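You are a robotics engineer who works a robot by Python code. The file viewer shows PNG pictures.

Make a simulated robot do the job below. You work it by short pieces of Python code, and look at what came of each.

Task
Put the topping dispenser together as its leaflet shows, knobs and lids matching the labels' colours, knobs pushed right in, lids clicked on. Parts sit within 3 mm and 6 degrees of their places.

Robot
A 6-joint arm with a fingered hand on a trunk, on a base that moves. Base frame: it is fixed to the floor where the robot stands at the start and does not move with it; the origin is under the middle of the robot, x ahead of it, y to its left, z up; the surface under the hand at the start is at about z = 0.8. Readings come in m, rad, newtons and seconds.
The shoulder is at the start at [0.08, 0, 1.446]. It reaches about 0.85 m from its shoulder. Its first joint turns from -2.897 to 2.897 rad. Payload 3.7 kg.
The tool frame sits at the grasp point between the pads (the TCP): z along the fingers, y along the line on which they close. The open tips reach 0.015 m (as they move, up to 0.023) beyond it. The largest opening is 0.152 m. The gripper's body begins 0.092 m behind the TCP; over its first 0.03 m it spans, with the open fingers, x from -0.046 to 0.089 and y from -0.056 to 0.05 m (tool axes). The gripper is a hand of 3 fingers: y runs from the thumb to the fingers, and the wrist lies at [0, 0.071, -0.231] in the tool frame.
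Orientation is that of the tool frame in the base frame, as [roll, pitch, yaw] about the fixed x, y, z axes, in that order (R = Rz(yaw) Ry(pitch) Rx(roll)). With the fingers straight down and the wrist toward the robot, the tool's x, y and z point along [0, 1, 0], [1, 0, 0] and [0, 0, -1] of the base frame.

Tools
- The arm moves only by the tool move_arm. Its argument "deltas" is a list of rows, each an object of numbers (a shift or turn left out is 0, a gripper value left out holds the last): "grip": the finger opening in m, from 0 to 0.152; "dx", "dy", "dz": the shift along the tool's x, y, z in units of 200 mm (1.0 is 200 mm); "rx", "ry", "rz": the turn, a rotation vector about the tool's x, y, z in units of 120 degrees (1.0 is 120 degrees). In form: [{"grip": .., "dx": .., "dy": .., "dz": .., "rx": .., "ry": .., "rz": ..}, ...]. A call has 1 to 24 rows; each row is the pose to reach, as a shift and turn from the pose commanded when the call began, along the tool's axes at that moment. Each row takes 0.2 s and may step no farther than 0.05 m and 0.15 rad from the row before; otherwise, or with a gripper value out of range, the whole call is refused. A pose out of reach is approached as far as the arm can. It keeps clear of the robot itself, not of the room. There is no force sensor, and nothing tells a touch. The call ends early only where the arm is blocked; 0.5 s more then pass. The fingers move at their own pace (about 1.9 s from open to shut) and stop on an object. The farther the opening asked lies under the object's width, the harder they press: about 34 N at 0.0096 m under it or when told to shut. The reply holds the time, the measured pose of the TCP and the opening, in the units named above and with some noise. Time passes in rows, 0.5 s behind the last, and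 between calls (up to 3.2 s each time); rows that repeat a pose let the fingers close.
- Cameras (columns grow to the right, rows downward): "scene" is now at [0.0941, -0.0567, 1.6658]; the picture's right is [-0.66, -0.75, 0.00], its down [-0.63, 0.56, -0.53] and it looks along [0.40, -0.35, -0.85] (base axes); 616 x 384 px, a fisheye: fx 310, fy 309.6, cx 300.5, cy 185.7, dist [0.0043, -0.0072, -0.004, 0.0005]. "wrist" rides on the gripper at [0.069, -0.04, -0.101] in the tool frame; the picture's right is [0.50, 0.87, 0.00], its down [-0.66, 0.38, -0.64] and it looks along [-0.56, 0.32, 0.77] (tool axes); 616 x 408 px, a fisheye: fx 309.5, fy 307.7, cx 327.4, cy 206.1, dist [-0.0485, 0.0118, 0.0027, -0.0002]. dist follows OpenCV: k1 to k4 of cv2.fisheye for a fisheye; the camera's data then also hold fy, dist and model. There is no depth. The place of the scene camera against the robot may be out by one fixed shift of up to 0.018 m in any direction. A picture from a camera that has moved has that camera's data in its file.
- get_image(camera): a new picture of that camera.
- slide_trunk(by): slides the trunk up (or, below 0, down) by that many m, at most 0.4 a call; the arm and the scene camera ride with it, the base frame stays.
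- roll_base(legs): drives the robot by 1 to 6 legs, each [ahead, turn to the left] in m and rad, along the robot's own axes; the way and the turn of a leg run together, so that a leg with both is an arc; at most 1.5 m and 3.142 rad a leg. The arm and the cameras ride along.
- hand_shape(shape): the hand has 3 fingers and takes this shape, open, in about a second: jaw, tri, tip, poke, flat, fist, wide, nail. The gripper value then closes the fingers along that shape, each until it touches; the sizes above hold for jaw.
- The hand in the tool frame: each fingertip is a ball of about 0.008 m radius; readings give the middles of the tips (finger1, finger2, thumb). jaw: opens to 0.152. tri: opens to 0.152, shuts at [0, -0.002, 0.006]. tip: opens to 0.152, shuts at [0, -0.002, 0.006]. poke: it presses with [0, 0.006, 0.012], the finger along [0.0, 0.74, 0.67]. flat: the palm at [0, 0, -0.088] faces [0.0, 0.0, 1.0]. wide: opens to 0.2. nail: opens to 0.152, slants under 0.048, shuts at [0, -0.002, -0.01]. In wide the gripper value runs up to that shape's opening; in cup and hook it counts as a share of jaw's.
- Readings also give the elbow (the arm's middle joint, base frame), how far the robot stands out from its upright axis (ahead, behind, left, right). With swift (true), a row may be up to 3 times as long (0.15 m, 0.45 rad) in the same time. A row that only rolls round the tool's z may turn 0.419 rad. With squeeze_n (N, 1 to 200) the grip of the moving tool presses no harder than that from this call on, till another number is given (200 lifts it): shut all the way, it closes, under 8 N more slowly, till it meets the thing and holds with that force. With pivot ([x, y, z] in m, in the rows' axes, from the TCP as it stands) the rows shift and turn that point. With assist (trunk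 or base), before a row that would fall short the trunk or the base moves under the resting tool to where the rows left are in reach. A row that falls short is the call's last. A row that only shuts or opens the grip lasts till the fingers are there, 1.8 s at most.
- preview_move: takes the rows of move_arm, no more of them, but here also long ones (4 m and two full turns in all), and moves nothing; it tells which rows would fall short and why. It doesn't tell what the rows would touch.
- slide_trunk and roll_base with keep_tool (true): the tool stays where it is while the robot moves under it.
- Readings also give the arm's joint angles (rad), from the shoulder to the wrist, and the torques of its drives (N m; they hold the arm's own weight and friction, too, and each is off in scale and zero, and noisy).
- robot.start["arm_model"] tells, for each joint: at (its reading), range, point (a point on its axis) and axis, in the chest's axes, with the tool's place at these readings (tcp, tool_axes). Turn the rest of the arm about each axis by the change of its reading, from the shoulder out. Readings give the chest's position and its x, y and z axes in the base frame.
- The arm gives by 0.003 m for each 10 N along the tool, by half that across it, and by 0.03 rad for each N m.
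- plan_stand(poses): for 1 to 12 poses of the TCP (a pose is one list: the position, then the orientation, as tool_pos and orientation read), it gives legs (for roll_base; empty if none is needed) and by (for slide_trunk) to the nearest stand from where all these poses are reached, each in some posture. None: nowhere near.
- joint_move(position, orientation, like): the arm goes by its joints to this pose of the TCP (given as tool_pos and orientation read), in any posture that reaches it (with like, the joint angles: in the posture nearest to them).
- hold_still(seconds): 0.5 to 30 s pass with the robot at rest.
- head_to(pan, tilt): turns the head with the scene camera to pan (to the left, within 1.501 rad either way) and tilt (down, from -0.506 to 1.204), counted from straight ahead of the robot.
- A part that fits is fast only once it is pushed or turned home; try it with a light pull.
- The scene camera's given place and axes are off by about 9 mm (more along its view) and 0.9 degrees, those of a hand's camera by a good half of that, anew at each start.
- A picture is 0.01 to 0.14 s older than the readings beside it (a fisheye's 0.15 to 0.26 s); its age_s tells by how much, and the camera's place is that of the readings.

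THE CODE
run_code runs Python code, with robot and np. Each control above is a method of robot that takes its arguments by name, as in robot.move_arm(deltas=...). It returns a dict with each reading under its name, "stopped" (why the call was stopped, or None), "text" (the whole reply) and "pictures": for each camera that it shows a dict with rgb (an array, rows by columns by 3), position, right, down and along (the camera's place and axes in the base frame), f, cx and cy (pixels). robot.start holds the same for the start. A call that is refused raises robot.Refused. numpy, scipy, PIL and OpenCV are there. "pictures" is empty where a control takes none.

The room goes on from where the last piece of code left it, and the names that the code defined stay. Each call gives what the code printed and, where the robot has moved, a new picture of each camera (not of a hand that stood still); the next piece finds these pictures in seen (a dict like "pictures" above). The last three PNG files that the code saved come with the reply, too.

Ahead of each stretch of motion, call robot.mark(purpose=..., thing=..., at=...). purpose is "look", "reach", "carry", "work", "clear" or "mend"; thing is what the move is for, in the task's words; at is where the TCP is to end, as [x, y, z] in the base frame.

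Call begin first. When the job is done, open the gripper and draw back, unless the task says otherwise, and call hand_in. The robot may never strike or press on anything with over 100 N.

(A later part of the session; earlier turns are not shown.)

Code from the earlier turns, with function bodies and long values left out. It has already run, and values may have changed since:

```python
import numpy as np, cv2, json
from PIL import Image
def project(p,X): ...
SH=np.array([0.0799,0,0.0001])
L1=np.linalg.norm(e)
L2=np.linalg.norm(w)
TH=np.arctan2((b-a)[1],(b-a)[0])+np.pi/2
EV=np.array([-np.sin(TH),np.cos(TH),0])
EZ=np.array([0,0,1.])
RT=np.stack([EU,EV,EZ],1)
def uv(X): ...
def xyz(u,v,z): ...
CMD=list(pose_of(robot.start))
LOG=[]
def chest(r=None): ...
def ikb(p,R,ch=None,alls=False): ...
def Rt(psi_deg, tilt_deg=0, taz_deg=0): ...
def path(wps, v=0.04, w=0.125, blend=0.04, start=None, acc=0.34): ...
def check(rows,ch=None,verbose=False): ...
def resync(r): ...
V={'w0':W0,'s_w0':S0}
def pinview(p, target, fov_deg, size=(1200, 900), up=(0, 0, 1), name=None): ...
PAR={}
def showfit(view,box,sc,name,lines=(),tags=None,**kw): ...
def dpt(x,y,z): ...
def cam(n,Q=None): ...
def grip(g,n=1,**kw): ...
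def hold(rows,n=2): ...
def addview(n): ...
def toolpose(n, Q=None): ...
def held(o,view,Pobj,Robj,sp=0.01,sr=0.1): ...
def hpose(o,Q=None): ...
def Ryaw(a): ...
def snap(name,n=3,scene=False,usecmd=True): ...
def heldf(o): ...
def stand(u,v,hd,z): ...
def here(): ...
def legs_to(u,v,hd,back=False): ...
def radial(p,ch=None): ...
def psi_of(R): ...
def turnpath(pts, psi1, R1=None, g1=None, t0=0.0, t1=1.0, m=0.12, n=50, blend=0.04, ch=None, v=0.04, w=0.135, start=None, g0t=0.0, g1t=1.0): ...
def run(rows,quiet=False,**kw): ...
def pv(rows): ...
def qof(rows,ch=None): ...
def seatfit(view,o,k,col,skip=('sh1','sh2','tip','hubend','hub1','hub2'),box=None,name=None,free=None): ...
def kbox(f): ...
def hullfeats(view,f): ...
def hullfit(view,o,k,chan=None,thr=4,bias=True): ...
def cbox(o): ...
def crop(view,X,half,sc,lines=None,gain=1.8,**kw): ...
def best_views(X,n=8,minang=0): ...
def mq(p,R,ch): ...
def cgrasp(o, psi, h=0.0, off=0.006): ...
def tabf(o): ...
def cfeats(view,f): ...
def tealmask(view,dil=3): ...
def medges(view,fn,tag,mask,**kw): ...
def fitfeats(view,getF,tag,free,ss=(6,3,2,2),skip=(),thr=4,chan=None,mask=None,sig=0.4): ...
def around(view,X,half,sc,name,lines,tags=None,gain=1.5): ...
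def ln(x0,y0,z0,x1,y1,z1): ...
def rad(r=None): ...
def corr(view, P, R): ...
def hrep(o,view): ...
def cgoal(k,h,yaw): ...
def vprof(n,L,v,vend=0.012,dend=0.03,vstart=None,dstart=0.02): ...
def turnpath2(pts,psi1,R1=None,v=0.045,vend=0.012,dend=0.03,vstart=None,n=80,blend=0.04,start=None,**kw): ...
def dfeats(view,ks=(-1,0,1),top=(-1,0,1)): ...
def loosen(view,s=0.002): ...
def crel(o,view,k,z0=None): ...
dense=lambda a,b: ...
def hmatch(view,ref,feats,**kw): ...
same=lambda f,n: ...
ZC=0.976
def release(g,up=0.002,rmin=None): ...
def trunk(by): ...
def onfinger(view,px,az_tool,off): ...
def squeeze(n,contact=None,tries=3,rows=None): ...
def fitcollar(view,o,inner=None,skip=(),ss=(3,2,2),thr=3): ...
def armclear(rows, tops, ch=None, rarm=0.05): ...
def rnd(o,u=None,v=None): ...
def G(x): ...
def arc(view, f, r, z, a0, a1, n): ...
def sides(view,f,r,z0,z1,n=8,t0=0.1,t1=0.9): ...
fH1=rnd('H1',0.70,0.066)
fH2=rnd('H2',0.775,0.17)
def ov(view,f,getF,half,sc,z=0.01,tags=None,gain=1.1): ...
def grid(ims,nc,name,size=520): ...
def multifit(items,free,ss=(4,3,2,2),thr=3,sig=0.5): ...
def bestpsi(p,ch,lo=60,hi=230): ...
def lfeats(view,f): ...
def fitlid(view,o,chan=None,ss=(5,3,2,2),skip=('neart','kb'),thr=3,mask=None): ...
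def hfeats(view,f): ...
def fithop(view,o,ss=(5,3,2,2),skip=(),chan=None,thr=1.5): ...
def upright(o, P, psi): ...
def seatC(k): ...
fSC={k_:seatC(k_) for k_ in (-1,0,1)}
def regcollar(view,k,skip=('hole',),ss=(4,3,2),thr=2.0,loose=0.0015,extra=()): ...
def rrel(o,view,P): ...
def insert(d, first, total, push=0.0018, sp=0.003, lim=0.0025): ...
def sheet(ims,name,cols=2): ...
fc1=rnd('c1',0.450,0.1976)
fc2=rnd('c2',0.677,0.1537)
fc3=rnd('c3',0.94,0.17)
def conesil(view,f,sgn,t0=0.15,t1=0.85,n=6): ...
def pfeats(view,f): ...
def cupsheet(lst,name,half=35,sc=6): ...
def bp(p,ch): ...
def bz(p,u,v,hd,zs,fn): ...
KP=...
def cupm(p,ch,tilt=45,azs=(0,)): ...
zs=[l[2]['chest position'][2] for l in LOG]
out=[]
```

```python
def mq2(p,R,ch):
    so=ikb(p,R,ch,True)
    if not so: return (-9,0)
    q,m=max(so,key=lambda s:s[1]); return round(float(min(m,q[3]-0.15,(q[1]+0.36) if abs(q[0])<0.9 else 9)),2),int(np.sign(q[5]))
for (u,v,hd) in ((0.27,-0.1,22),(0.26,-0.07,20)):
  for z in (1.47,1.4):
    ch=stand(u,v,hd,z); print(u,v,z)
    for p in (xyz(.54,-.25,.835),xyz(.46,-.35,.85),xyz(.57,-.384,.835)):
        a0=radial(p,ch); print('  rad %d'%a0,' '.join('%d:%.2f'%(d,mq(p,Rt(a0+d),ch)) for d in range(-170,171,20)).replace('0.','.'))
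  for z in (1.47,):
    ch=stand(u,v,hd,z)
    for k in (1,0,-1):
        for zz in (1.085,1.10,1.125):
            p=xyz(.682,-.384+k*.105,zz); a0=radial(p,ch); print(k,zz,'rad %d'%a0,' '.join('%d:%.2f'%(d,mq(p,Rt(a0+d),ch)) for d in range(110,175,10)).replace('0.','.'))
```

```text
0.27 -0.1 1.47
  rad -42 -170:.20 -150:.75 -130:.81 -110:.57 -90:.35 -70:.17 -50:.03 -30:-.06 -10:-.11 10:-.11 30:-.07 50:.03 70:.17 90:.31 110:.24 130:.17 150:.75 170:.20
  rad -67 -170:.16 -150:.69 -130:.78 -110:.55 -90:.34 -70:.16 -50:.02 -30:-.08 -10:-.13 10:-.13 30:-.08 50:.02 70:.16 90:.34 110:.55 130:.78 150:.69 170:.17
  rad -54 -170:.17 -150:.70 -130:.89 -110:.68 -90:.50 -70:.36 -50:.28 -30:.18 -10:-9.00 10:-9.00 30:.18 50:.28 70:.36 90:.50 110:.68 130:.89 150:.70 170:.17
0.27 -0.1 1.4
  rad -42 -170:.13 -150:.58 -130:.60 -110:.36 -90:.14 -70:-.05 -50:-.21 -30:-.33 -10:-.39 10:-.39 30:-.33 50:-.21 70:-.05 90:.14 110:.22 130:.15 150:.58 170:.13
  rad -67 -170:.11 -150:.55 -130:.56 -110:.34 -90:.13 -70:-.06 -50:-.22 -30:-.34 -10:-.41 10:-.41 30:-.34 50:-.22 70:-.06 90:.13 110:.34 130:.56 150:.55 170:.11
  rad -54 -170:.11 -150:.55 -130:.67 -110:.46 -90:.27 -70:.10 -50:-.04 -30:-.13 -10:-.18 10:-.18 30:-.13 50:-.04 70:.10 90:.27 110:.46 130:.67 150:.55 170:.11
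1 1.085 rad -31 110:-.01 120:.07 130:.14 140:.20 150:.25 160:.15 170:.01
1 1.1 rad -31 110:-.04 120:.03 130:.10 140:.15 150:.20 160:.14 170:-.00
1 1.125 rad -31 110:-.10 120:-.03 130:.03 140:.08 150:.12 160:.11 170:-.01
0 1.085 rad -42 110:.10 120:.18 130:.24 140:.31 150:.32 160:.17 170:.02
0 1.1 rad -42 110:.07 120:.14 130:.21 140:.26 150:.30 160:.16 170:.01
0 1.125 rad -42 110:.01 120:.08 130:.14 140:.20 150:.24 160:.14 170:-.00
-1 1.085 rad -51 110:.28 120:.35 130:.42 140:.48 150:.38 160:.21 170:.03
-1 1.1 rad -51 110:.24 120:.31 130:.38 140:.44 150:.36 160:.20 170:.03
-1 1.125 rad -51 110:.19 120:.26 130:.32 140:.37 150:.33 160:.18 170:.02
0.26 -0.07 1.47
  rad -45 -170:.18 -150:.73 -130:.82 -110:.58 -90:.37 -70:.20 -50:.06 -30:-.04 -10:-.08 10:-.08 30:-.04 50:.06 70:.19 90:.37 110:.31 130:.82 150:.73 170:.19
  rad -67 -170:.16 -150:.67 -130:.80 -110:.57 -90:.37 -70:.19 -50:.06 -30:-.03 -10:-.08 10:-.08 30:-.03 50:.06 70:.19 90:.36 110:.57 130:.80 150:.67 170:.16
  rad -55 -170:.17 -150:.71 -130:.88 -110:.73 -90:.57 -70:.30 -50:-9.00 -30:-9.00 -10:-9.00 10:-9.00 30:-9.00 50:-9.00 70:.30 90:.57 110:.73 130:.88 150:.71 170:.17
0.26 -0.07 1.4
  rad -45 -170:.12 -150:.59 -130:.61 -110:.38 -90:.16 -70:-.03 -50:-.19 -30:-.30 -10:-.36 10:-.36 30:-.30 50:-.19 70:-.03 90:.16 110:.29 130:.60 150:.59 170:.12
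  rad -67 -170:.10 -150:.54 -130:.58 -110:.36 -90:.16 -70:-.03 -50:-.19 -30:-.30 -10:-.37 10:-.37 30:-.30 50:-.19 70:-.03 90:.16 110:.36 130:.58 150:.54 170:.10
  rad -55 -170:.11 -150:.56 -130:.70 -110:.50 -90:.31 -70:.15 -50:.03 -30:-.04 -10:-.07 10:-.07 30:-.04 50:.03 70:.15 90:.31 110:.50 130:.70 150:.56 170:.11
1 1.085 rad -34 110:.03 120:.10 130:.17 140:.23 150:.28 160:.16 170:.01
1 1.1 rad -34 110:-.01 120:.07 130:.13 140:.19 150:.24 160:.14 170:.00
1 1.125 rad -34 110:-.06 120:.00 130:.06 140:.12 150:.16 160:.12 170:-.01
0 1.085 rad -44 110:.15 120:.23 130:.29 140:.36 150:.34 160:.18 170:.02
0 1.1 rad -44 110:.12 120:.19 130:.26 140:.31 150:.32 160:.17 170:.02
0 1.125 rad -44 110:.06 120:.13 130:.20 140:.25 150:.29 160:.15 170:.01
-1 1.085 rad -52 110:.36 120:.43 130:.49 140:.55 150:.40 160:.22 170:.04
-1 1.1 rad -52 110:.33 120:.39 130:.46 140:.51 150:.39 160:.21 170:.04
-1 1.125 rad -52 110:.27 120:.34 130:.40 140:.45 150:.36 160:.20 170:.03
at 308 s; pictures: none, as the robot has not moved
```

```python
for (u,v) in ((0.27,-0.1),(0.27,-0.085),(0.27,-0.07),(0.26,-0.07)):
    print(u,v)
    for z in (1.36,1.32,1.28,1.24,1.2,1.16):
        ch=stand(u,v,22,z); p=xyz(.943,.168,.83)
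        print('  ',z,'LG',bp(KP['LG'],ch),'LY',bp(KP['LY'],ch),'c3',[cupm(p,ch,t,(-15,))[0] for t in (25,35,45)],[cupm(p,ch,t,(0,))[0] for t in (25,35,45)],'alt',[max(mq(p,Rt(a,t,0),ch) for a in (120,-120)) for t in (25,35)])
    ch=stand(u,v,22,1.47); print('   top: LY',bp(KP['LY'],ch),'H2',bp(KP['H2'],ch),'pP',bp(KP['pP'],ch))
```

```text
0.27 -0.1
   1.36 LG (-9, 170) LY (0.77, 130) c3 [-9, -9, -9] [-9, -9, -9] alt [0.21, 0.41]
   1.32 LG (-9, 170) LY (0.64, 130) c3 [-9, -9, -9] [-9, -9, -9] alt [0.58, 0.7]
   1.28 LG (0.15, -170) LY (0.53, 130) c3 [-9, -9, 0.11] [-9, -9, 0.47] alt [0.77, 0.89]
   1.24 LG (0.29, 150) LY (0.42, 130) c3 [-9, -9, 0.45] [-9, 0.21, 0.36] alt [0.78, 0.86]
   1.2 LG (0.48, 150) LY (0.34, 150) c3 [-9, 0.23, 0.3] [-9, 0.22, 0.23] alt [0.73, 0.79]
   1.16 LG (0.45, 150) LY (0.3, 150) c3 [-9, 0.18, 0.17] [-9, 0.09, 0.11] alt [0.68, 0.74]
   top: LY (0.24, 170) H2 (0.8, 130) pP (0.13, 150)
0.27 -0.085
   1.36 LG (-9, 170) LY (0.73, 130) c3 [-9, -9, -9] [-9, -9, -9] alt [0.32, 0.48]
   1.32 LG (-9, 170) LY (0.68, 130) c3 [-9, -9, -9] [-9, -9, 0.26] alt [0.63, 0.74]
   1.28 LG (-9, 170) LY (0.56, 130) c3 [-9, -9, 0.32] [-9, -9, 0.49] alt [0.81, 0.89]
   1.24 LG (0.13, 170) LY (0.45, 130) c3 [-9, -9, 0.4] [-9, 0.33, 0.33] alt [0.81, 0.89]
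   1.2 LG (0.24, 150) LY (0.35, 150) c3 [-9, 0.26, 0.26] [-9, 0.17, 0.2] alt [0.75, 0.82]
   1.16 LG (0.41, 150) LY (0.31, 150) c3 [-9, 0.13, 0.14] [-9, 0.05, 0.08] alt [0.7, 0.77]
   top: LY (-9, 170) H2 (0.82, 130) pP (0.15, 150)
0.27 -0.07
   1.36 LG (-9, 170) LY (0.62, 130) c3 [-9, -9, -9] [-9, -9, -9] alt [0.39, 0.53]
   1.32 LG (-9, 170) LY (0.72, 130) c3 [-9, -9, -9] [-9, -9, 0.37] alt [0.67, 0.78]
   1.28 LG (-9, 170) LY (0.59, 130) c3 [-9, -9, 0.43] [-9, 0.13, 0.46] alt [0.85, 0.87]
   1.24 LG (-9, 170) LY (0.48, 130) c3 [-9, 0.27, 0.37] [-9, 0.28, 0.31] alt [0.83, 0.88]
   1.2 LG (-9, 170) LY (0.38, 130) c3 [-9, 0.21, 0.23] [-9, 0.13, 0.18] alt [0.77, 0.85]
   1.16 LG (0.09, 170) LY (0.32, 150) c3 [-9, 0.08, 0.11] [-9, 0.01, 0.06] alt [0.72, 0.79]
   top: LY (-9, 170) H2 (0.79, 130) pP (0.16, 150)
0.26 -0.07
   1.36 LG (-9, 170) LY (0.59, 150) c3 [-9, -9, -9] [-9, -9, -9] alt [0.22, 0.42]
   1.32 LG (-9, 170) LY (0.73, 130) c3 [-9, -9, -9] [-9, -9, 0.17] alt [0.58, 0.71]
   1.28 LG (-9, 170) LY (0.61, 130) c3 [-9, -9, 0.27] [-9, -9, 0.51] alt [0.77, 0.89]
   1.24 LG (-9, 170) LY (0.49, 130) c3 [-9, -9, 0.42] [-9, 0.28, 0.35] alt [0.85, 0.91]
   1.2 LG (-9, 170) LY (0.39, 130) c3 [-9, 0.3, 0.27] [-9, 0.2, 0.21] alt [0.79, 0.87]
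   1.16 LG (0.1, 170) LY (0.32, 150) c3 [-9, 0.15, 0.15] [-9, 0.07, 0.1] alt [0.74, 0.81]
   top: LY (-9, 170) H2 (0.83, 130) pP (0.18, 150)
at 308 s; pictures: none, as the robot has not moved
```

```python
legs,d=legs_to(0.27,-0.115,24); print(here(),legs,d)
robot.mark(purpose='reach',thing='clear hopper',at=[float(x) for x in xyz(PAR['H1.u'],PAR['H1.v'],PAR['zT']+0.104)])
r=robot.roll_base(legs=legs); resync(r); print(r['text']); print(here(),uv(CMD[0]),psi_of(CMD[1]))
```

```text
(np.float64(0.253996497744349), np.float64(-0.38254974726642405), np.float64(-12.805366193306208)) [[0, 1.7345482594982622], [0.26802794508553396, 0], [0, -1.0921734370228569]] 86.57692843770691
clock: 313.9
tool_pos: [0.5701, -0.4291, 1.1174]
orientation: [-3.139, -0.009, -1.946]
width: 0.07
shape: jaw
fingertips: [[0.0365, 0.0221, 0.0058], [-0.0366, 0.0211, 0.0062], [0.0004, -0.0425, 0.0059]]
joint angles: [-0.082, 0.253, 0.0, 2.272, -0.332, -1.873, -2.861]
joint torques: [0.15, 9.15, -0.34, 3.63, -0.17, 0.52, -0.09]
elbow: [0.3262, -0.4197, 1.1557]
trunk travel left (down, up): [-0.837, 0.003]
robot x, y, heading: [0.1309, -0.4393, 0.038]
stands out: [0.52, 0.268, 0.304, 0.304]
chest position: [0.1262, -0.4386, 1.4751]
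chest axes: [[0.9994, 0.034, 0.0], [-0.034, 0.9994, 0.0], [0.0, 0.0, 1.0]]
head pan, tilt: [0.101, 1.051]
stopped in leg 1: the robot was blocked (the scanner: something stands in the base's way); the commanded pose is now the measured one
(np.float64(0.2539238904967075), np.float64(-0.38163065630923326), np.float64(19.22297455450681)) [ 0.6708 -0.2431  1.1174] 175.54948491847415
at 314 s; pictures: scene, wrist
```

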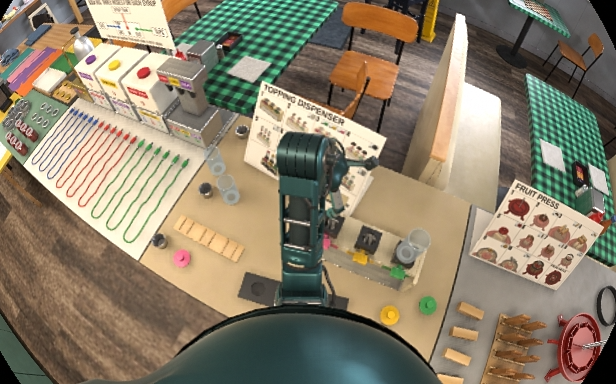

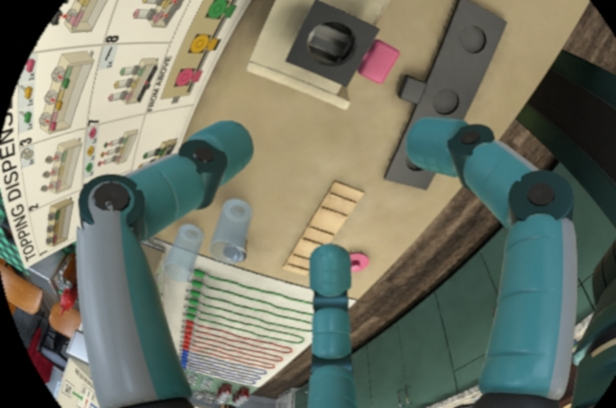

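```python
snap('w96',scene=True,usecmd=False)
print(np.round(uv(chest()[0]),3))
ims=[]
for vw in ('w96','w57','w83'):
    c,A=chest(V[vw]['r']); C=cam(vw); tg=c-A[:,0]*0.12; tg[2]=0.75
    im,m=pinview(C,tg,80,size=(600,600)); im=np.ascontiguousarray((255*(im/255.)**0.55).astype(np.uint8))
    a=tg-C['position']; a/=np.linalg.norm(a); r_=np.cross(a,EZ); r_/=np.linalg.norm(r_); d_=np.cross(a,r_); f_=300/np.tan(np.radians(40))
    def pp(X): X=X-C['position']; return (int(300+f_*(X@r_)/(X@a)),int(300+f_*(X@d_)/(X@a)))
    for x_,col in ((-0.05,(255,0,0)),(-0.12,(255,255,0))):
        for y_ in (-0.12,0,0.12):
            B=c+A@np.array([x_,y_,0]); cv2.line(im,pp(np.r_[B[:2],0.55]),pp(np.r_[B[:2],0.95]),col,1)
    ims.append(Image.fromarray(im))
sheet(ims,'a.png',3)
```

```text
[ 0.249 -0.382  1.475]
at 314 s; pictures: a.png
```

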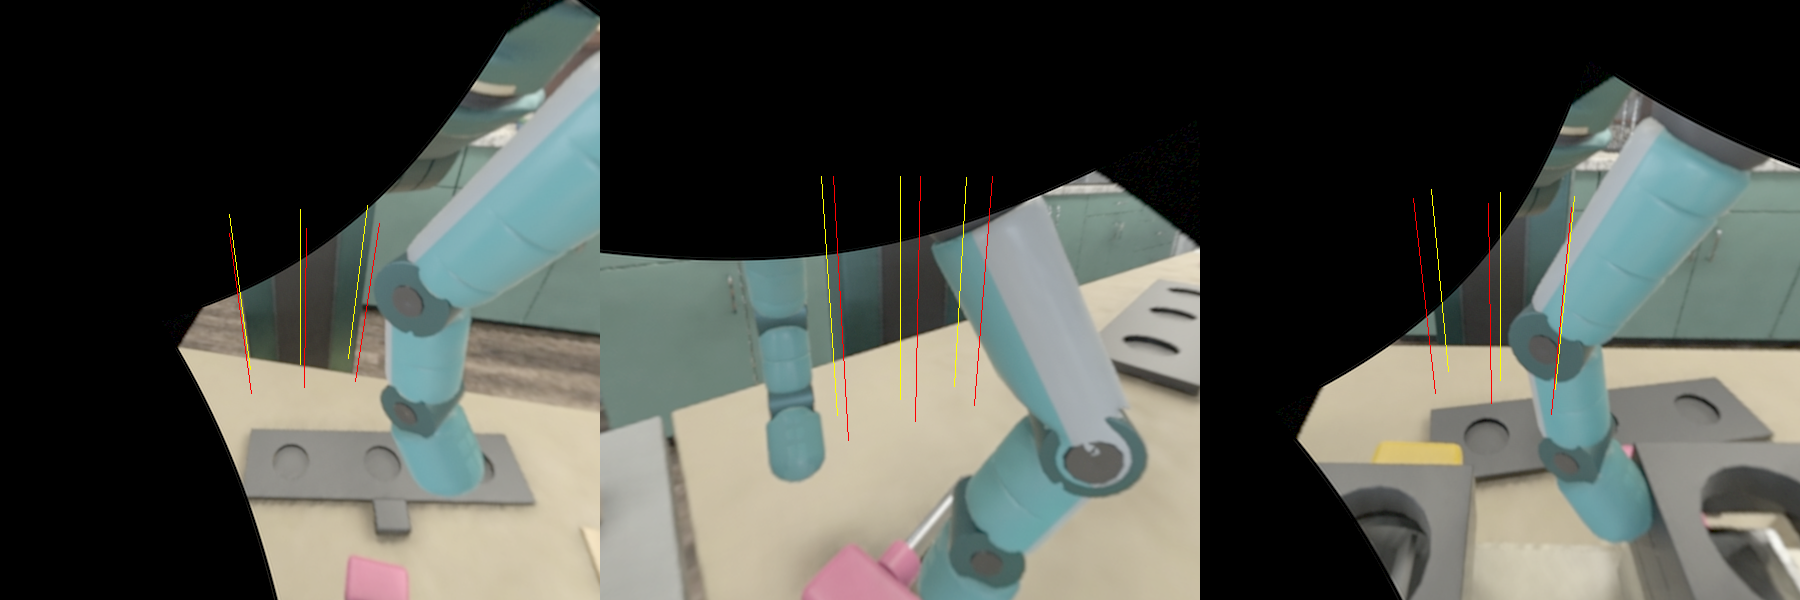

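```python
def colray(vw,px):
    c,A=chest(V[vw]['r']); C=cam(vw); tg=c-A[:,0]*0.12; tg[2]=0.75
    a=tg-C['position']; a/=np.linalg.norm(a); r_=np.cross(a,EZ); r_/=np.linalg.norm(r_); d_=np.cross(a,r_); f_=300/np.tan(np.radians(40))
    d=a+((px[0]-300)*r_+(px[1]-300)*d_)/f_; return (A.T@(C['position']-c))[:2],(A.T@d)[:2]
for nm,l in dict(stripR=[('w96',(275,320)),('w57',(282,300)),('w83',(264,320))],stripL=[('w96',(336,290)),('w83',(326,260))],silR=[('w96',(243,330)),('w57',(234,300)),('w83',(234,330))],silL=[('w96',(372,240)),('w83',(369,210))]).items():
    for vw,px in l:
        o,d=colray(vw,px); print(nm,vw,'cam',o.round(3),'y at x=-.04,-.08,-.12,-.2:',[round(o[1]+d[1]/d[0]*(x-o[0]),3) for x in (-.04,-.08,-.12,-.2)])
print(sorted(set(tuple(np.round([*(np.array([*l[2]['robot x, y, heading'][:2],0])@RT)[:2],np.degrees(l[2]['robot x, y, heading'][2]-TH)],2).tolist()) for l in LOG if 'robot x, y, heading' in l[2])))
```

```text
stripR w96 cam [ 0.454 -0.081] y at x=-.04,-.08,-.12,-.2: [np.float64(-0.058), np.float64(-0.056), np.float64(-0.054), np.float64(-0.051)]
stripR w57 cam [ 0.415 -0.229] y at x=-.04,-.08,-.12,-.2: [np.float64(-0.062), np.float64(-0.048), np.float64(-0.033), np.float64(-0.004)]
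stripR w83 cam [0.46  0.141] y at x=-.04,-.08,-.12,-.2: [np.float64(-0.045), np.float64(-0.06), np.float64(-0.075), np.float64(-0.105)]
stripL w96 cam [ 0.454 -0.081] y at x=-.04,-.08,-.12,-.2: [np.float64(0.054), np.float64(0.064), np.float64(0.075), np.float64(0.097)]
stripL w83 cam [0.46  0.141] y at x=-.04,-.08,-.12,-.2: [np.float64(0.06), np.float64(0.054), np.float64(0.047), np.float64(0.034)]
silR w96 cam [ 0.454 -0.081] y at x=-.04,-.08,-.12,-.2: [np.float64(-0.119), np.float64(-0.122), np.float64(-0.125), np.float64(-0.131)]
silR w57 cam [ 0.415 -0.229] y at x=-.04,-.08,-.12,-.2: [np.float64(-0.131), np.float64(-0.123), np.float64(-0.114), np.float64(-0.097)]
silR w83 cam [0.46  0.141] y at x=-.04,-.08,-.12,-.2: [np.float64(-0.104), np.float64(-0.124), np.float64(-0.143), np.float64(-0.183)]
silL w96 cam [ 0.454 -0.081] y at x=-.04,-.08,-.12,-.2: [np.float64(0.107), np.float64(0.123), np.float64(0.138), np.float64(0.168)]
silL w83 cam [0.46  0.141] y at x=-.04,-.08,-.12,-.2: [np.float64(0.117), np.float64(0.115), np.float64(0.114), np.float64(0.11)]
[(0.0, 0.0, 17.22), (0.17, -0.17, -10.51), (0.25, -0.38, -12.86), (0.25, -0.38, -12.81)]
at 314 s; pictures: none, as the robot has not moved
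```

```python
print(sorted(set(round(l[2]['stands out'][0],3) for l in LOG))[:5])
ims=[]
for vw in ('s_w0','s_w40','s_w41','s_w42','w0','w40'):
    im=V[vw]['rgb']; im=np.ascontiguousarray((255*(im/255.)**0.7).astype(np.uint8)); C=cam(vw) if vw in PAR or True else None
    for (u,v) in ((0.378,-0.655),(0.38,0.22)):
        q=project(C,np.array([xyz(u,v,z) for z in np.linspace(0,0.78,12)]))
        for p in q:
            if np.all(np.isfinite(p)) and abs(p).max()<2000: cv2.circle(im,(int(p[0]),int(p[1])),1,(255,0,0),-1)
    ims.append(Image.fromarray(im))
sheet(ims,'a.png',2)
```

```text
[0.316, 0.328, 0.33, 0.349, 0.372]
at 314 s; pictures: a.png
```

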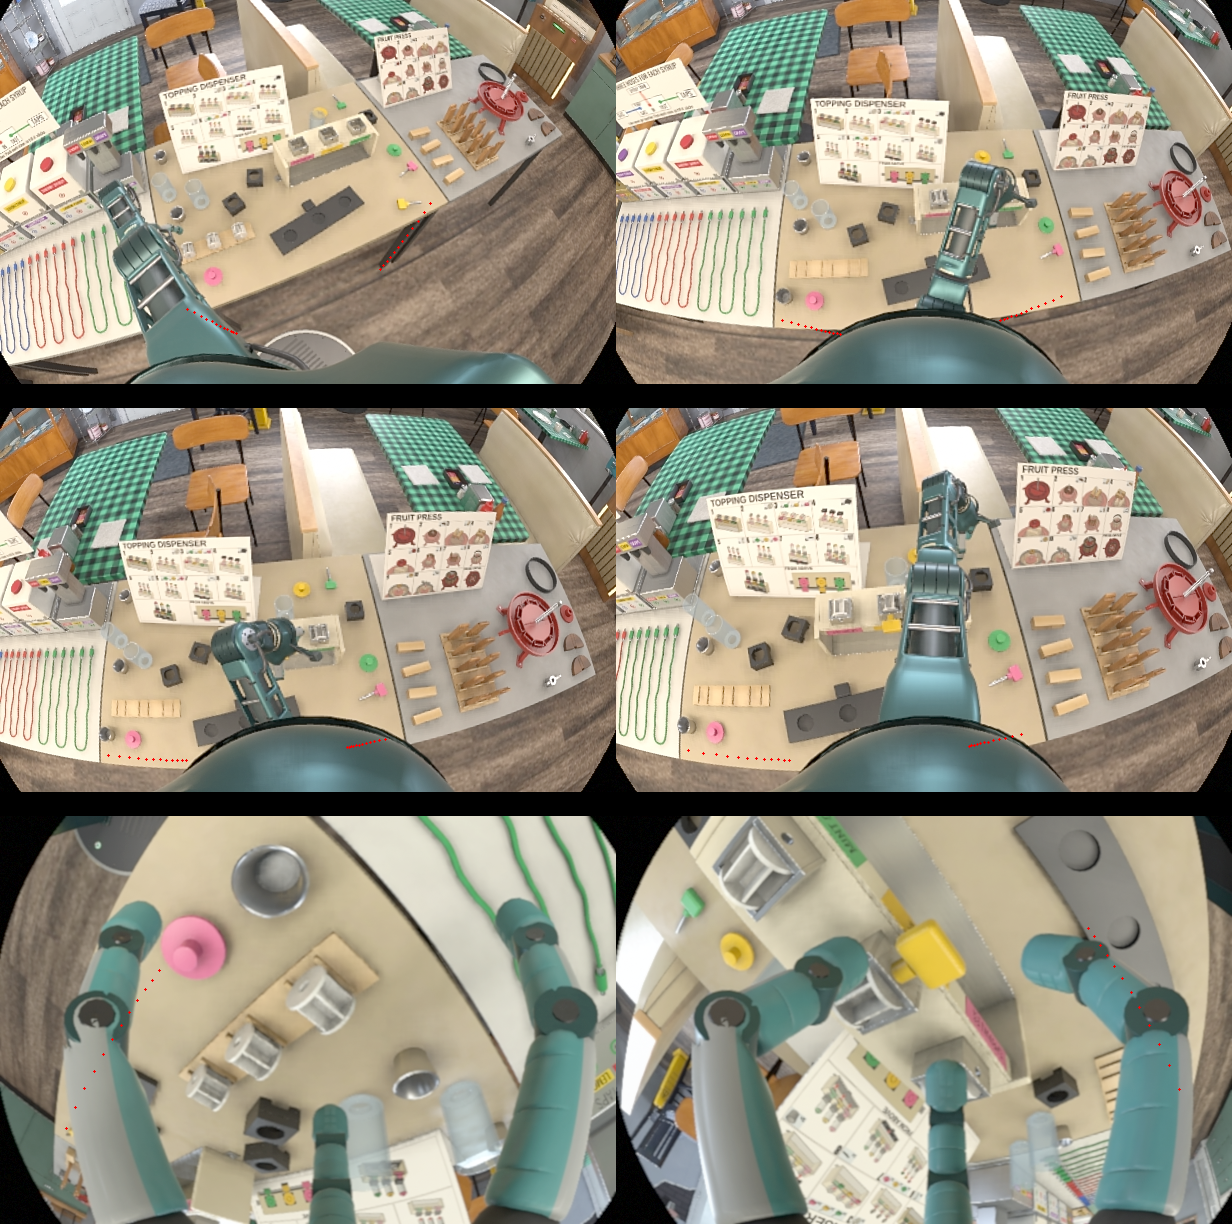

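```python
u0,v0,h0=here(); b=0.17; u1,v1=u0-b*np.cos(np.radians(h0)),v0-b*np.sin(np.radians(h0)); h1,h2=69,24
e=lambda a:np.array([np.cos(np.radians(a)),np.sin(np.radians(a))])
Ls,chord=np.linalg.solve(np.stack([e(h1),e((h1+h2)/2)],1),[0.27-u1,-0.115-v1]); da=np.radians(h2-h1); La=chord*(da/2)/np.sin(da/2)
legs=[[-b,0],[0,float(np.radians(h1-h0))],[float(Ls),0],[float(La),float(da)]]; print(legs)
robot.mark(purpose='reach',thing='clear hopper',at=[float(x) for x in xyz(PAR['H1.u'],PAR['H1.v'],PAR['zT']+0.104)])
r=robot.roll_base(legs=legs); resync(r); print(r['text']); print(here(),uv(CMD[0]),psi_of(CMD[1]))
```

```text
[[-0.17, 0], [0, 0.8687729858728535], [0.24554339903150957, 0], [0.13208556453682432, -0.7853981633974483]]
clock: 321.3
tool_pos: [0.6646, -0.146, 1.1179]
orientation: [-3.138, -0.01, -1.851]
width: 0.07
shape: jaw
fingertips: [[0.0365, 0.0221, 0.0058], [-0.0366, 0.0211, 0.0062], [0.0004, -0.0425, 0.0059]]
joint angles: [-0.084, 0.253, 0.0, 2.272, -0.333, -1.873, -2.859]
joint torques: [0.35, 8.56, -0.29, 3.59, -0.15, 0.58, -0.11]
elbow: [0.4219, -0.1594, 1.1535]
trunk travel left (down, up): [-0.837, 0.003]
robot x, y, heading: [0.2237, -0.1991, 0.133]
stands out: [0.521, 0.268, 0.304, 0.304]
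chest position: [0.2255, -0.199, 1.4759]
chest axes: [[0.9916, 0.1295, -0.0005], [-0.1295, 0.9916, 0.0002], [0.0006, -0.0001, 1.0]]
head pan, tilt: [0.101, 1.051]
(np.float64(0.27223626914348803), np.float64(-0.12477946050065435), np.float64(24.666073608249633)) [0.6782 0.0552 1.1179] -179.00669453227815
at 321 s; pictures: scene, wrist
```

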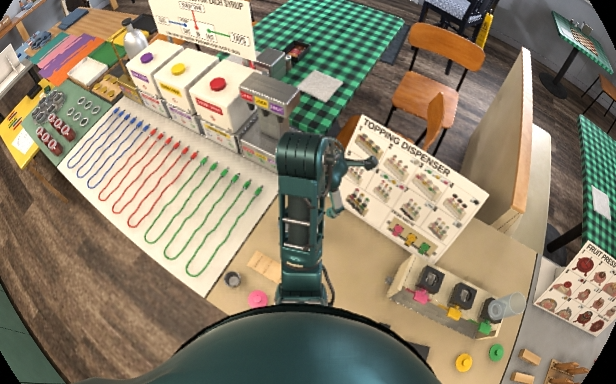

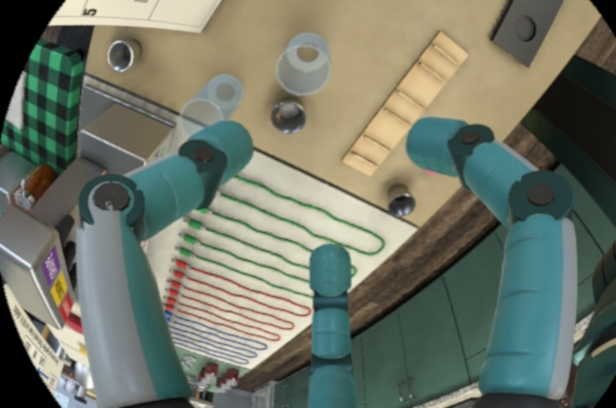

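```python
snap('w97',scene=True,usecmd=False); addview('w97')
vw='w97'
L_=[*hfeats(vw,fH1).values(),*hfeats(vw,fH2).values(),*pfeats(vw,fc1).values(),*pfeats(vw,fc2).values(),*pfeats(vw,fc3).values()]
showfit(vw,(90,10,440,230),4,'a.png',L_,tags=[],sharp=0.4,gain=1.2);
```

```text
at 321 s; pictures: a.png
```

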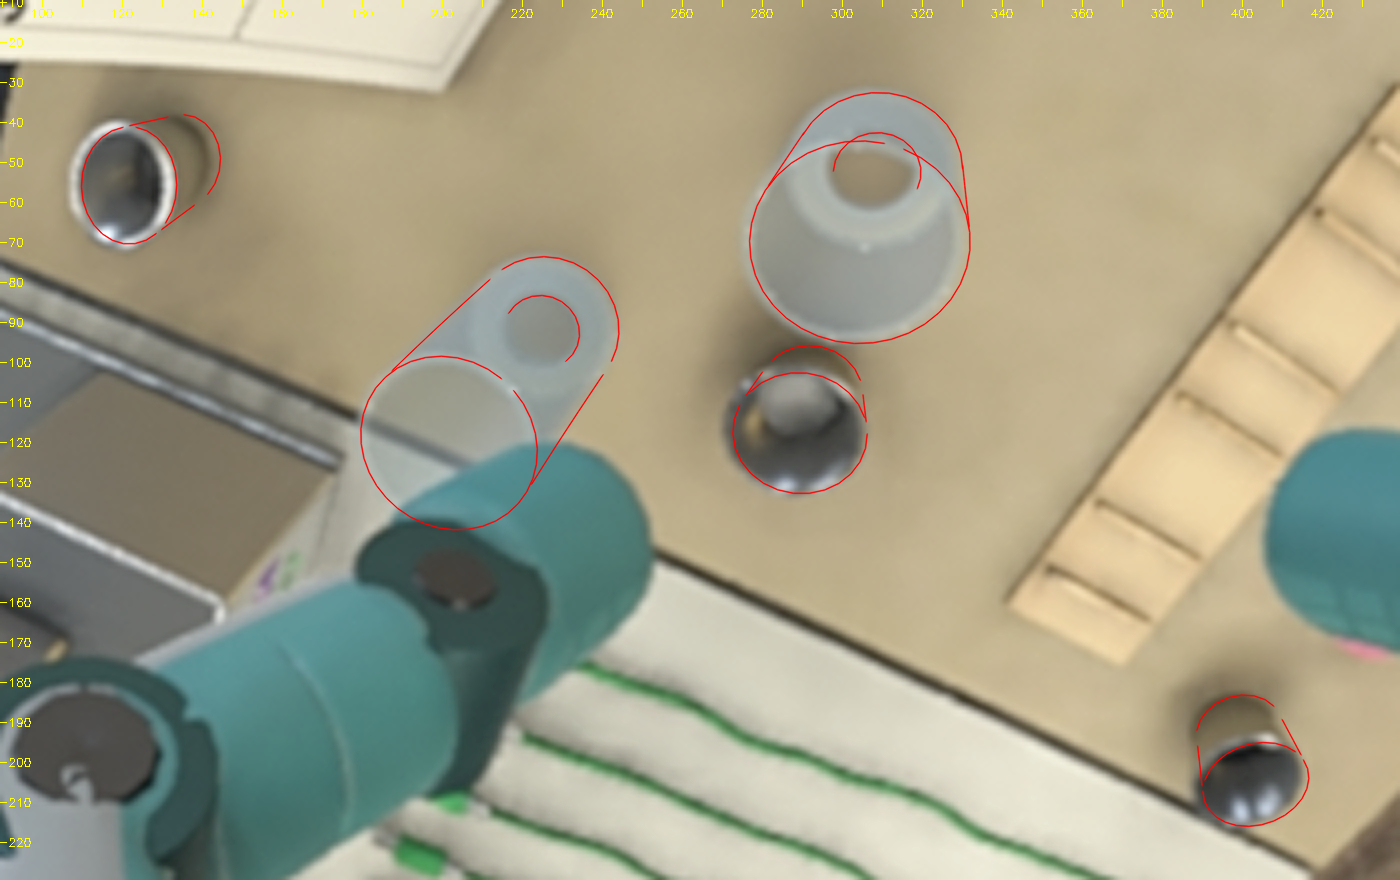

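```python
pH=fH1(PAR,0.,0.,0.104); psi=radial(pH,chest())+148; print(psi)
rows=hold(path([(pH+EZ*0.05,Rt(psi),0.067,0.04),(pH+EZ*0.03,None,None,0.015)]),2); check(rows)
robot.mark(purpose='reach',thing='clear hopper',at=[float(x) for x in pH])
run(rows); snap('w98',usecmd=False); addview('w98')
FL=fitfeats('w98',lambda v_:hfeats(v_,fH1),'H1f',lambda n:n in('H1.u','H1.v'),ss=(5,3,2,2),thr=1.5,chan=(-1,0,1),skip=('bore',),mask=tealmask('w98',2))
print(PAR['H1.u'],PAR['H1.v'],uv(toolpose('w98')[0]))
around('w98',fH1(PAR,0.,0.,0.07),140,3,'a.png',FL,tags=['H1f'],gain=1.2);
```

```text
172.2746656260573
rows 11 min margin 0.15 max joint step 0.13 lowest elbow 1.14 end q [-0.11  0.09  1.72 -0.44 -1.26 -2.45]
t 323.8 uvz [0.6971 0.0681 0.9341] psi 172.1 zdir [-0.     0.003 -1.   ] w 0.0685 stopped None
   meas-cmd mm [-0.8  0.8 -1.5] deg [ 0.17  0.01 -0.22] q [-0.108, 0.086, 0.0, 1.719, -0.435, -1.255, -2.447] tq [0.26, 8.57, -0.35, 4.61, -0.41, 0.29, -0.03] chest z 1.4764
   tips [[0.0359, 0.0211, 0.0061], [-0.0366, 0.0211, 0.0062], [-0.0002, -0.0415, 0.0055]]
rms 0.92 n 69
0.6992554315917978 0.06742969652943633 [0.6973 0.0687 0.9351]
at 324 s; pictures: scene, wrist, a.png
```

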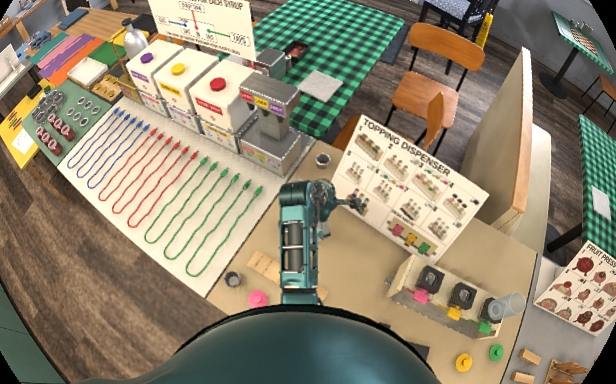

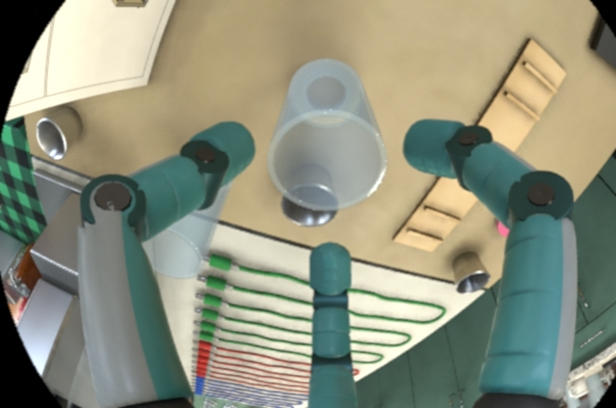

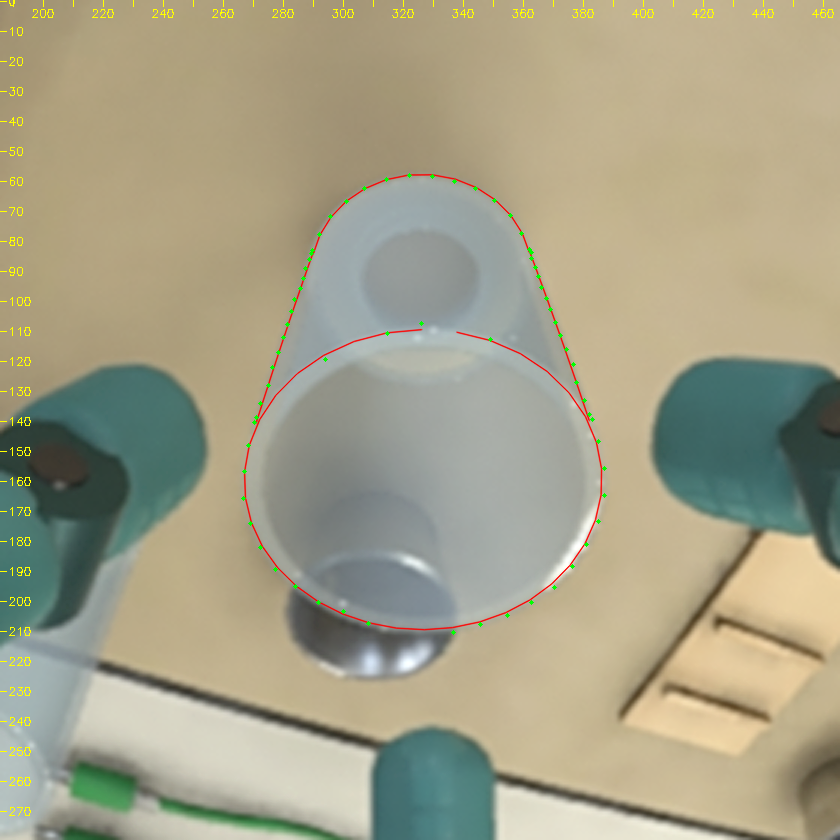

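```python
pH=fH1(PAR,0.,0.,0.104); P_,R_=corr('w98',pH,Rt(psi))
run(hold(path([(P_,R_,None,0.01)]),1),quiet=True)
grip(0.058,1,quiet=True,squeeze_n=14); grip(0.046,2); print(rad())
snap('w99',usecmd=False); held('HH','w99',fH1(PAR,0.,0.,0.0005),Ryaw(0),sr=(0.06,0.06,1e-5)); FL=fithop('w99','HH',chan=(-1,0,1))
around('t_w99',heldf('HH')(PAR,0.,0.,0.08),150,3,'a.png',FL,tags=['HH'],gain=1.2);
```

```text
t 327.6 uvz [0.6988 0.0655 0.906 ] psi 172.6 zdir [-0.001  0.    -1.   ] w 0.0514 stopped None
   meas-cmd mm [-1.  -0.5 -0.2] deg [0.12 0.03 0.06] q [-0.101, 0.087, 0.0, 1.609, -0.443, -1.15, -2.414] tq [0.17, 8.23, -0.46, 4.94, -0.34, 0.52, -0.02] chest z 1.4764
   tips [[0.0287, 0.017, 0.0064], [-0.0294, 0.0173, 0.0061], [0.0001, -0.0329, 0.0054]]
[0.03335701 0.03411231 0.03290015]
rms 1.16 n 71
HH tool t [1.800e+00 1.000e-01 1.047e+02] r [-1.3 -0.1  0. ] sd [0.1 0.1 0.2 1.9 1.9 0. ] at [0.6989 0.0658 0.8017] up [-0.1  1.3] yaw 0.0
at 328 s; pictures: scene, wrist, a.png
```

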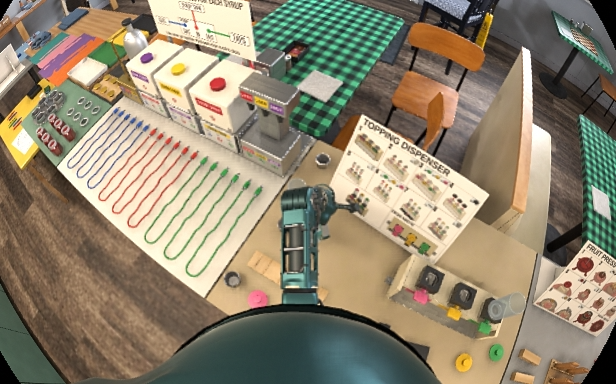

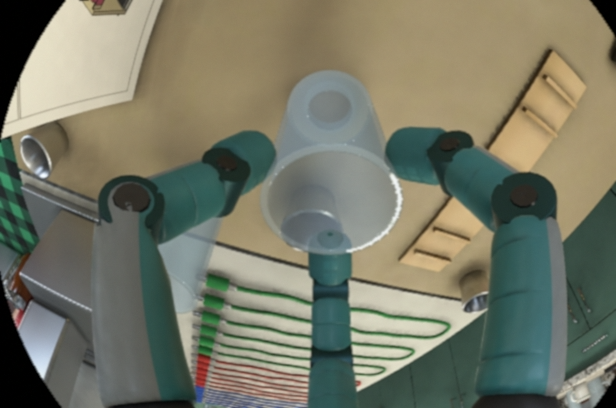

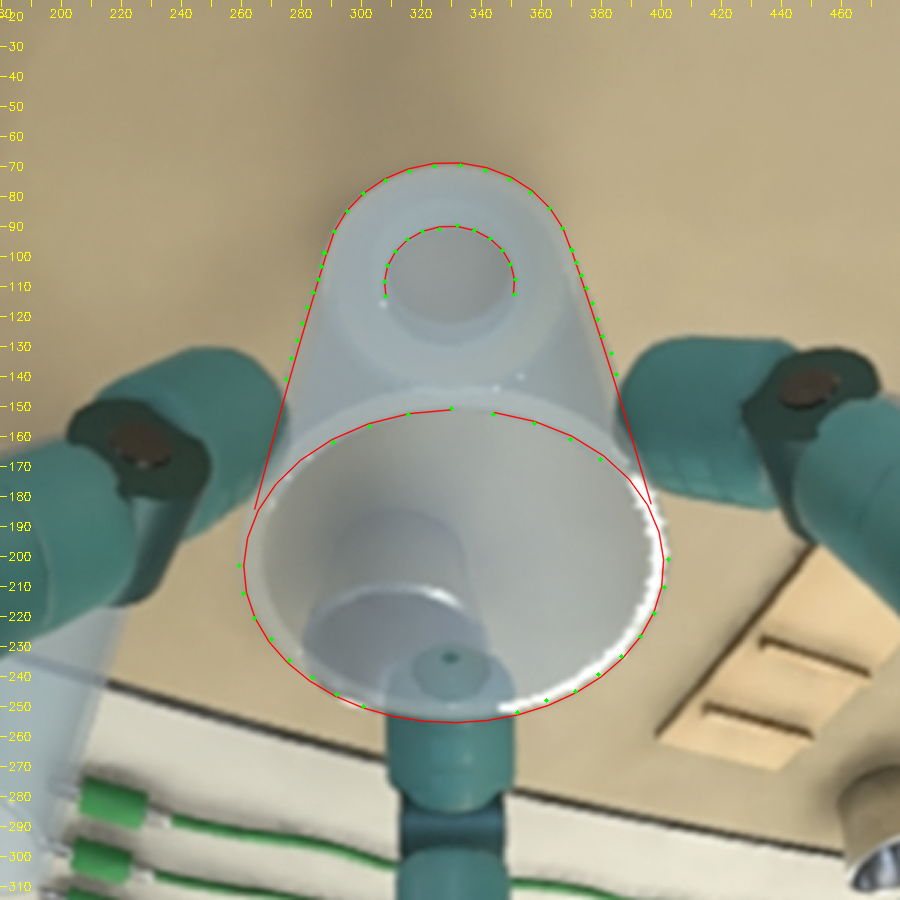

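```python
def hfeats(view,f):
    F=dict(top=arc(view,f,'Hp.R','Hp.z1',70,290,24),sh=arc(view,f,'Hp.R','Hp.z0',-75,75,14),bore=arc(view,f,'Hp.br','Hp.bz',-100,100,14))
    F['s1'],F['s2']=sides(view,f,'Hp.R','Hp.z0','Hp.z1',14,0.06,0.85); return F
held('HH','w99',fH1(PAR,0.,0.,0.0005),Ryaw(0),sr=(0.06,0.06,1e-5)); FL=fithop('w99','HH',ss=(3,2,2),chan=(-1,0,1))
around('t_w99',heldf('HH')(PAR,0.,0.,0.08),150,3,'a.png',FL,tags=['HH'],gain=1.2);
def hopcarry(k,via):
    ch=chest(); pg=dpt(0,k*0.105,ZC+0.005); ps=radial(pg,ch)+150; P,R=upright('HH',pg,ps)
    pts=[CMD[0]+EZ*0.04]+via+[P+EZ*0.014+EV*0.06,P+EZ*0.014,P]
    p0=psi_of(CMD[1]); p0+=360*np.round((radial(CMD[0],ch)-p0)/360); ps+=360*np.round((p0-ps)/360)
    rows=hold(turnpath2(pts,ps,R,t0=0.1,t1=0.85,m=0.05,v=0.04,vend=0.008,dend=0.03,vstart=0.015,blend=0.05),2); check(rows)
    t,_=hpose('HH')
    for p,R_,g in rows[::2]: print((p+R_@t)@RT.round(6),round(psi_of(R_)),np.degrees(np.arccos(-R_[2,2])).round(1))
    return rows
rows=hopcarry(0,[xyz(0.69,0.0,1.07),xyz(0.68,-0.14,1.105)]); pv(rows); print(armclear(rows,[(dpt(0,-0.105,1.077),0.028)]))
```

```text
rms 0.56 n 68
HH tool t [  1.3   0.3 103.4] r [ 0.4  0.6 -0. ] sd [0.1 0.1 0.2 3.4 2.  0. ] at [0.6988 0.0663 0.8029] up [ 0.6 -0.4] yaw 0.0
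psi 172.5 -> 109.0 max tilt 0.0
rows 23 min margin 0.10 max joint step 0.15 lowest elbow 1.14 end q [ 1.04  0.39  1.87 -0.4  -1.65 -2.67]
[0.69935343 0.06456029 0.80545214] 173 0.1
[0.69907723 0.06269818 0.83656827] 173 0.1
[0.69419476 0.03098872 0.90562291] 165 0.2
[ 0.6883565  -0.01615908  0.96443605] 153 0.3
[ 0.68270766 -0.08837314  0.98831578] 142 0.4
[ 0.67951689 -0.16388752  0.99971757] 130 0.5
[ 0.68053895 -0.24040206  0.99803364] 119 0.6
[ 0.68183941 -0.31690509  0.9954931 ] 109 0.6
[ 0.68210516 -0.36987197  0.99446694] 109 0.6
[ 0.68210516 -0.38429254  0.98599281] 109 0.6
[ 0.68210516 -0.38429254  0.981     ] 109 0.6
[ 0.68210516 -0.38429254  0.981     ] 109 0.6
preview: every row is in reach
fingertips at the last pose, as now bent (base frame): [[0.511, -0.551, 1.078], [0.569, -0.549, 1.078], [0.542, -0.6, 1.078]]
(0.092, array([ 0.6836, -0.383 ,  1.0844]), array([ 0.6813, -0.4893,  1.077 ]))
at 328 s; pictures: scene, wrist, a.png
```

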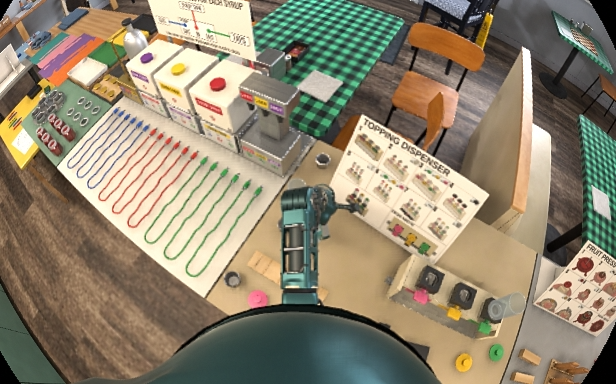

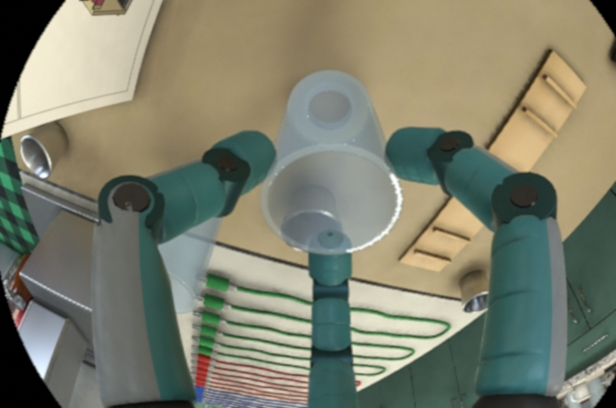

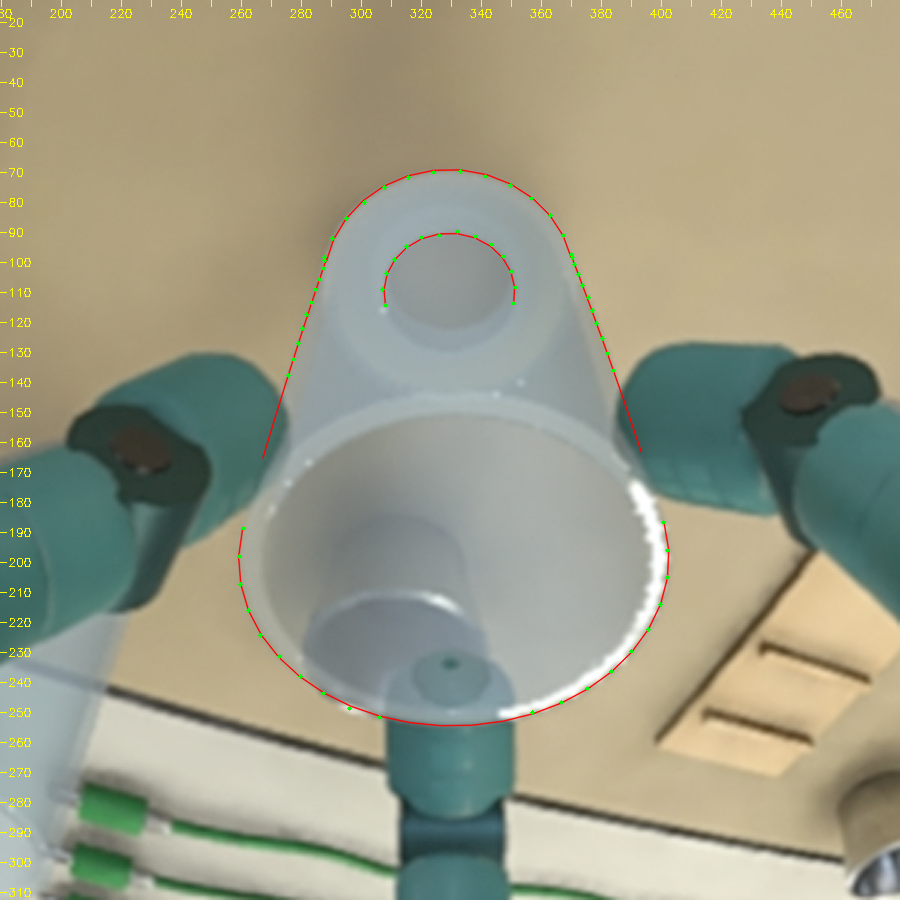

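```python
robot.mark(purpose='carry',thing='clear hopper',at=[float(x) for x in rows[-1][0]-EZ*0.016])
run(rows); snap('w100',usecmd=False); FL=fithop('w100','HH',ss=(3,2,2),chan=(-1,0,1),thr=1.5)
addview('w100'); F2=regcollar('w100',0); d=rrel('HH','w100',fSC[0](PAR,0,0,0))
around('w100',dpt(0,0,ZC),90,5,'a.png',F2,tags=['Dm'],gain=1.5);
around('t_w100',heldf('HH')(PAR,0.,0.,0.08),150,3,'b.png',FL,tags=['HH'],gain=1.2);
```

```text
t 332.5 uvz [ 0.6824 -0.3829  1.085 ] psi 109.0 zdir [-0.003 -0.016 -1.   ] w 0.0514 stopped None
   meas-cmd mm [-1.2  0.1  0.6] deg [-0.3   0.09  0.01] q [1.042, 0.387, 0.0, 1.876, -0.4, -1.651, -2.677] tq [0.01, 11.62, -0.19, 4.73, -0.35, 0.55, -0.03] chest z 1.4764
   tips [[0.0287, 0.017, 0.0064], [-0.0293, 0.0157, 0.0059], [0.0001, -0.0329, 0.0054]]
rms 1.31 n 58
  off t_w100 HH [-1.5 -1.6  0.9  1.2  1.8  1.5]
HH tool t [  1.3   0.4 103.3] r [ 0.5  0.7 -0. ] sd [0.2 0.1 0.2 3.6 2.1 0. ] at [ 0.6812 -0.3843  0.9813] up [0.1 0.1] yaw -63.6
rms 0.81 n 82
w100.t0=-0.0(0.2)  w100.t1=-1.3(0.2)  w100.t2=0.5(0.3)
HH origin from goal mm [-0.53 -1.2   5.75] up [0. 0.]
at 333 s; pictures: scene, wrist, a.png, b.png
```

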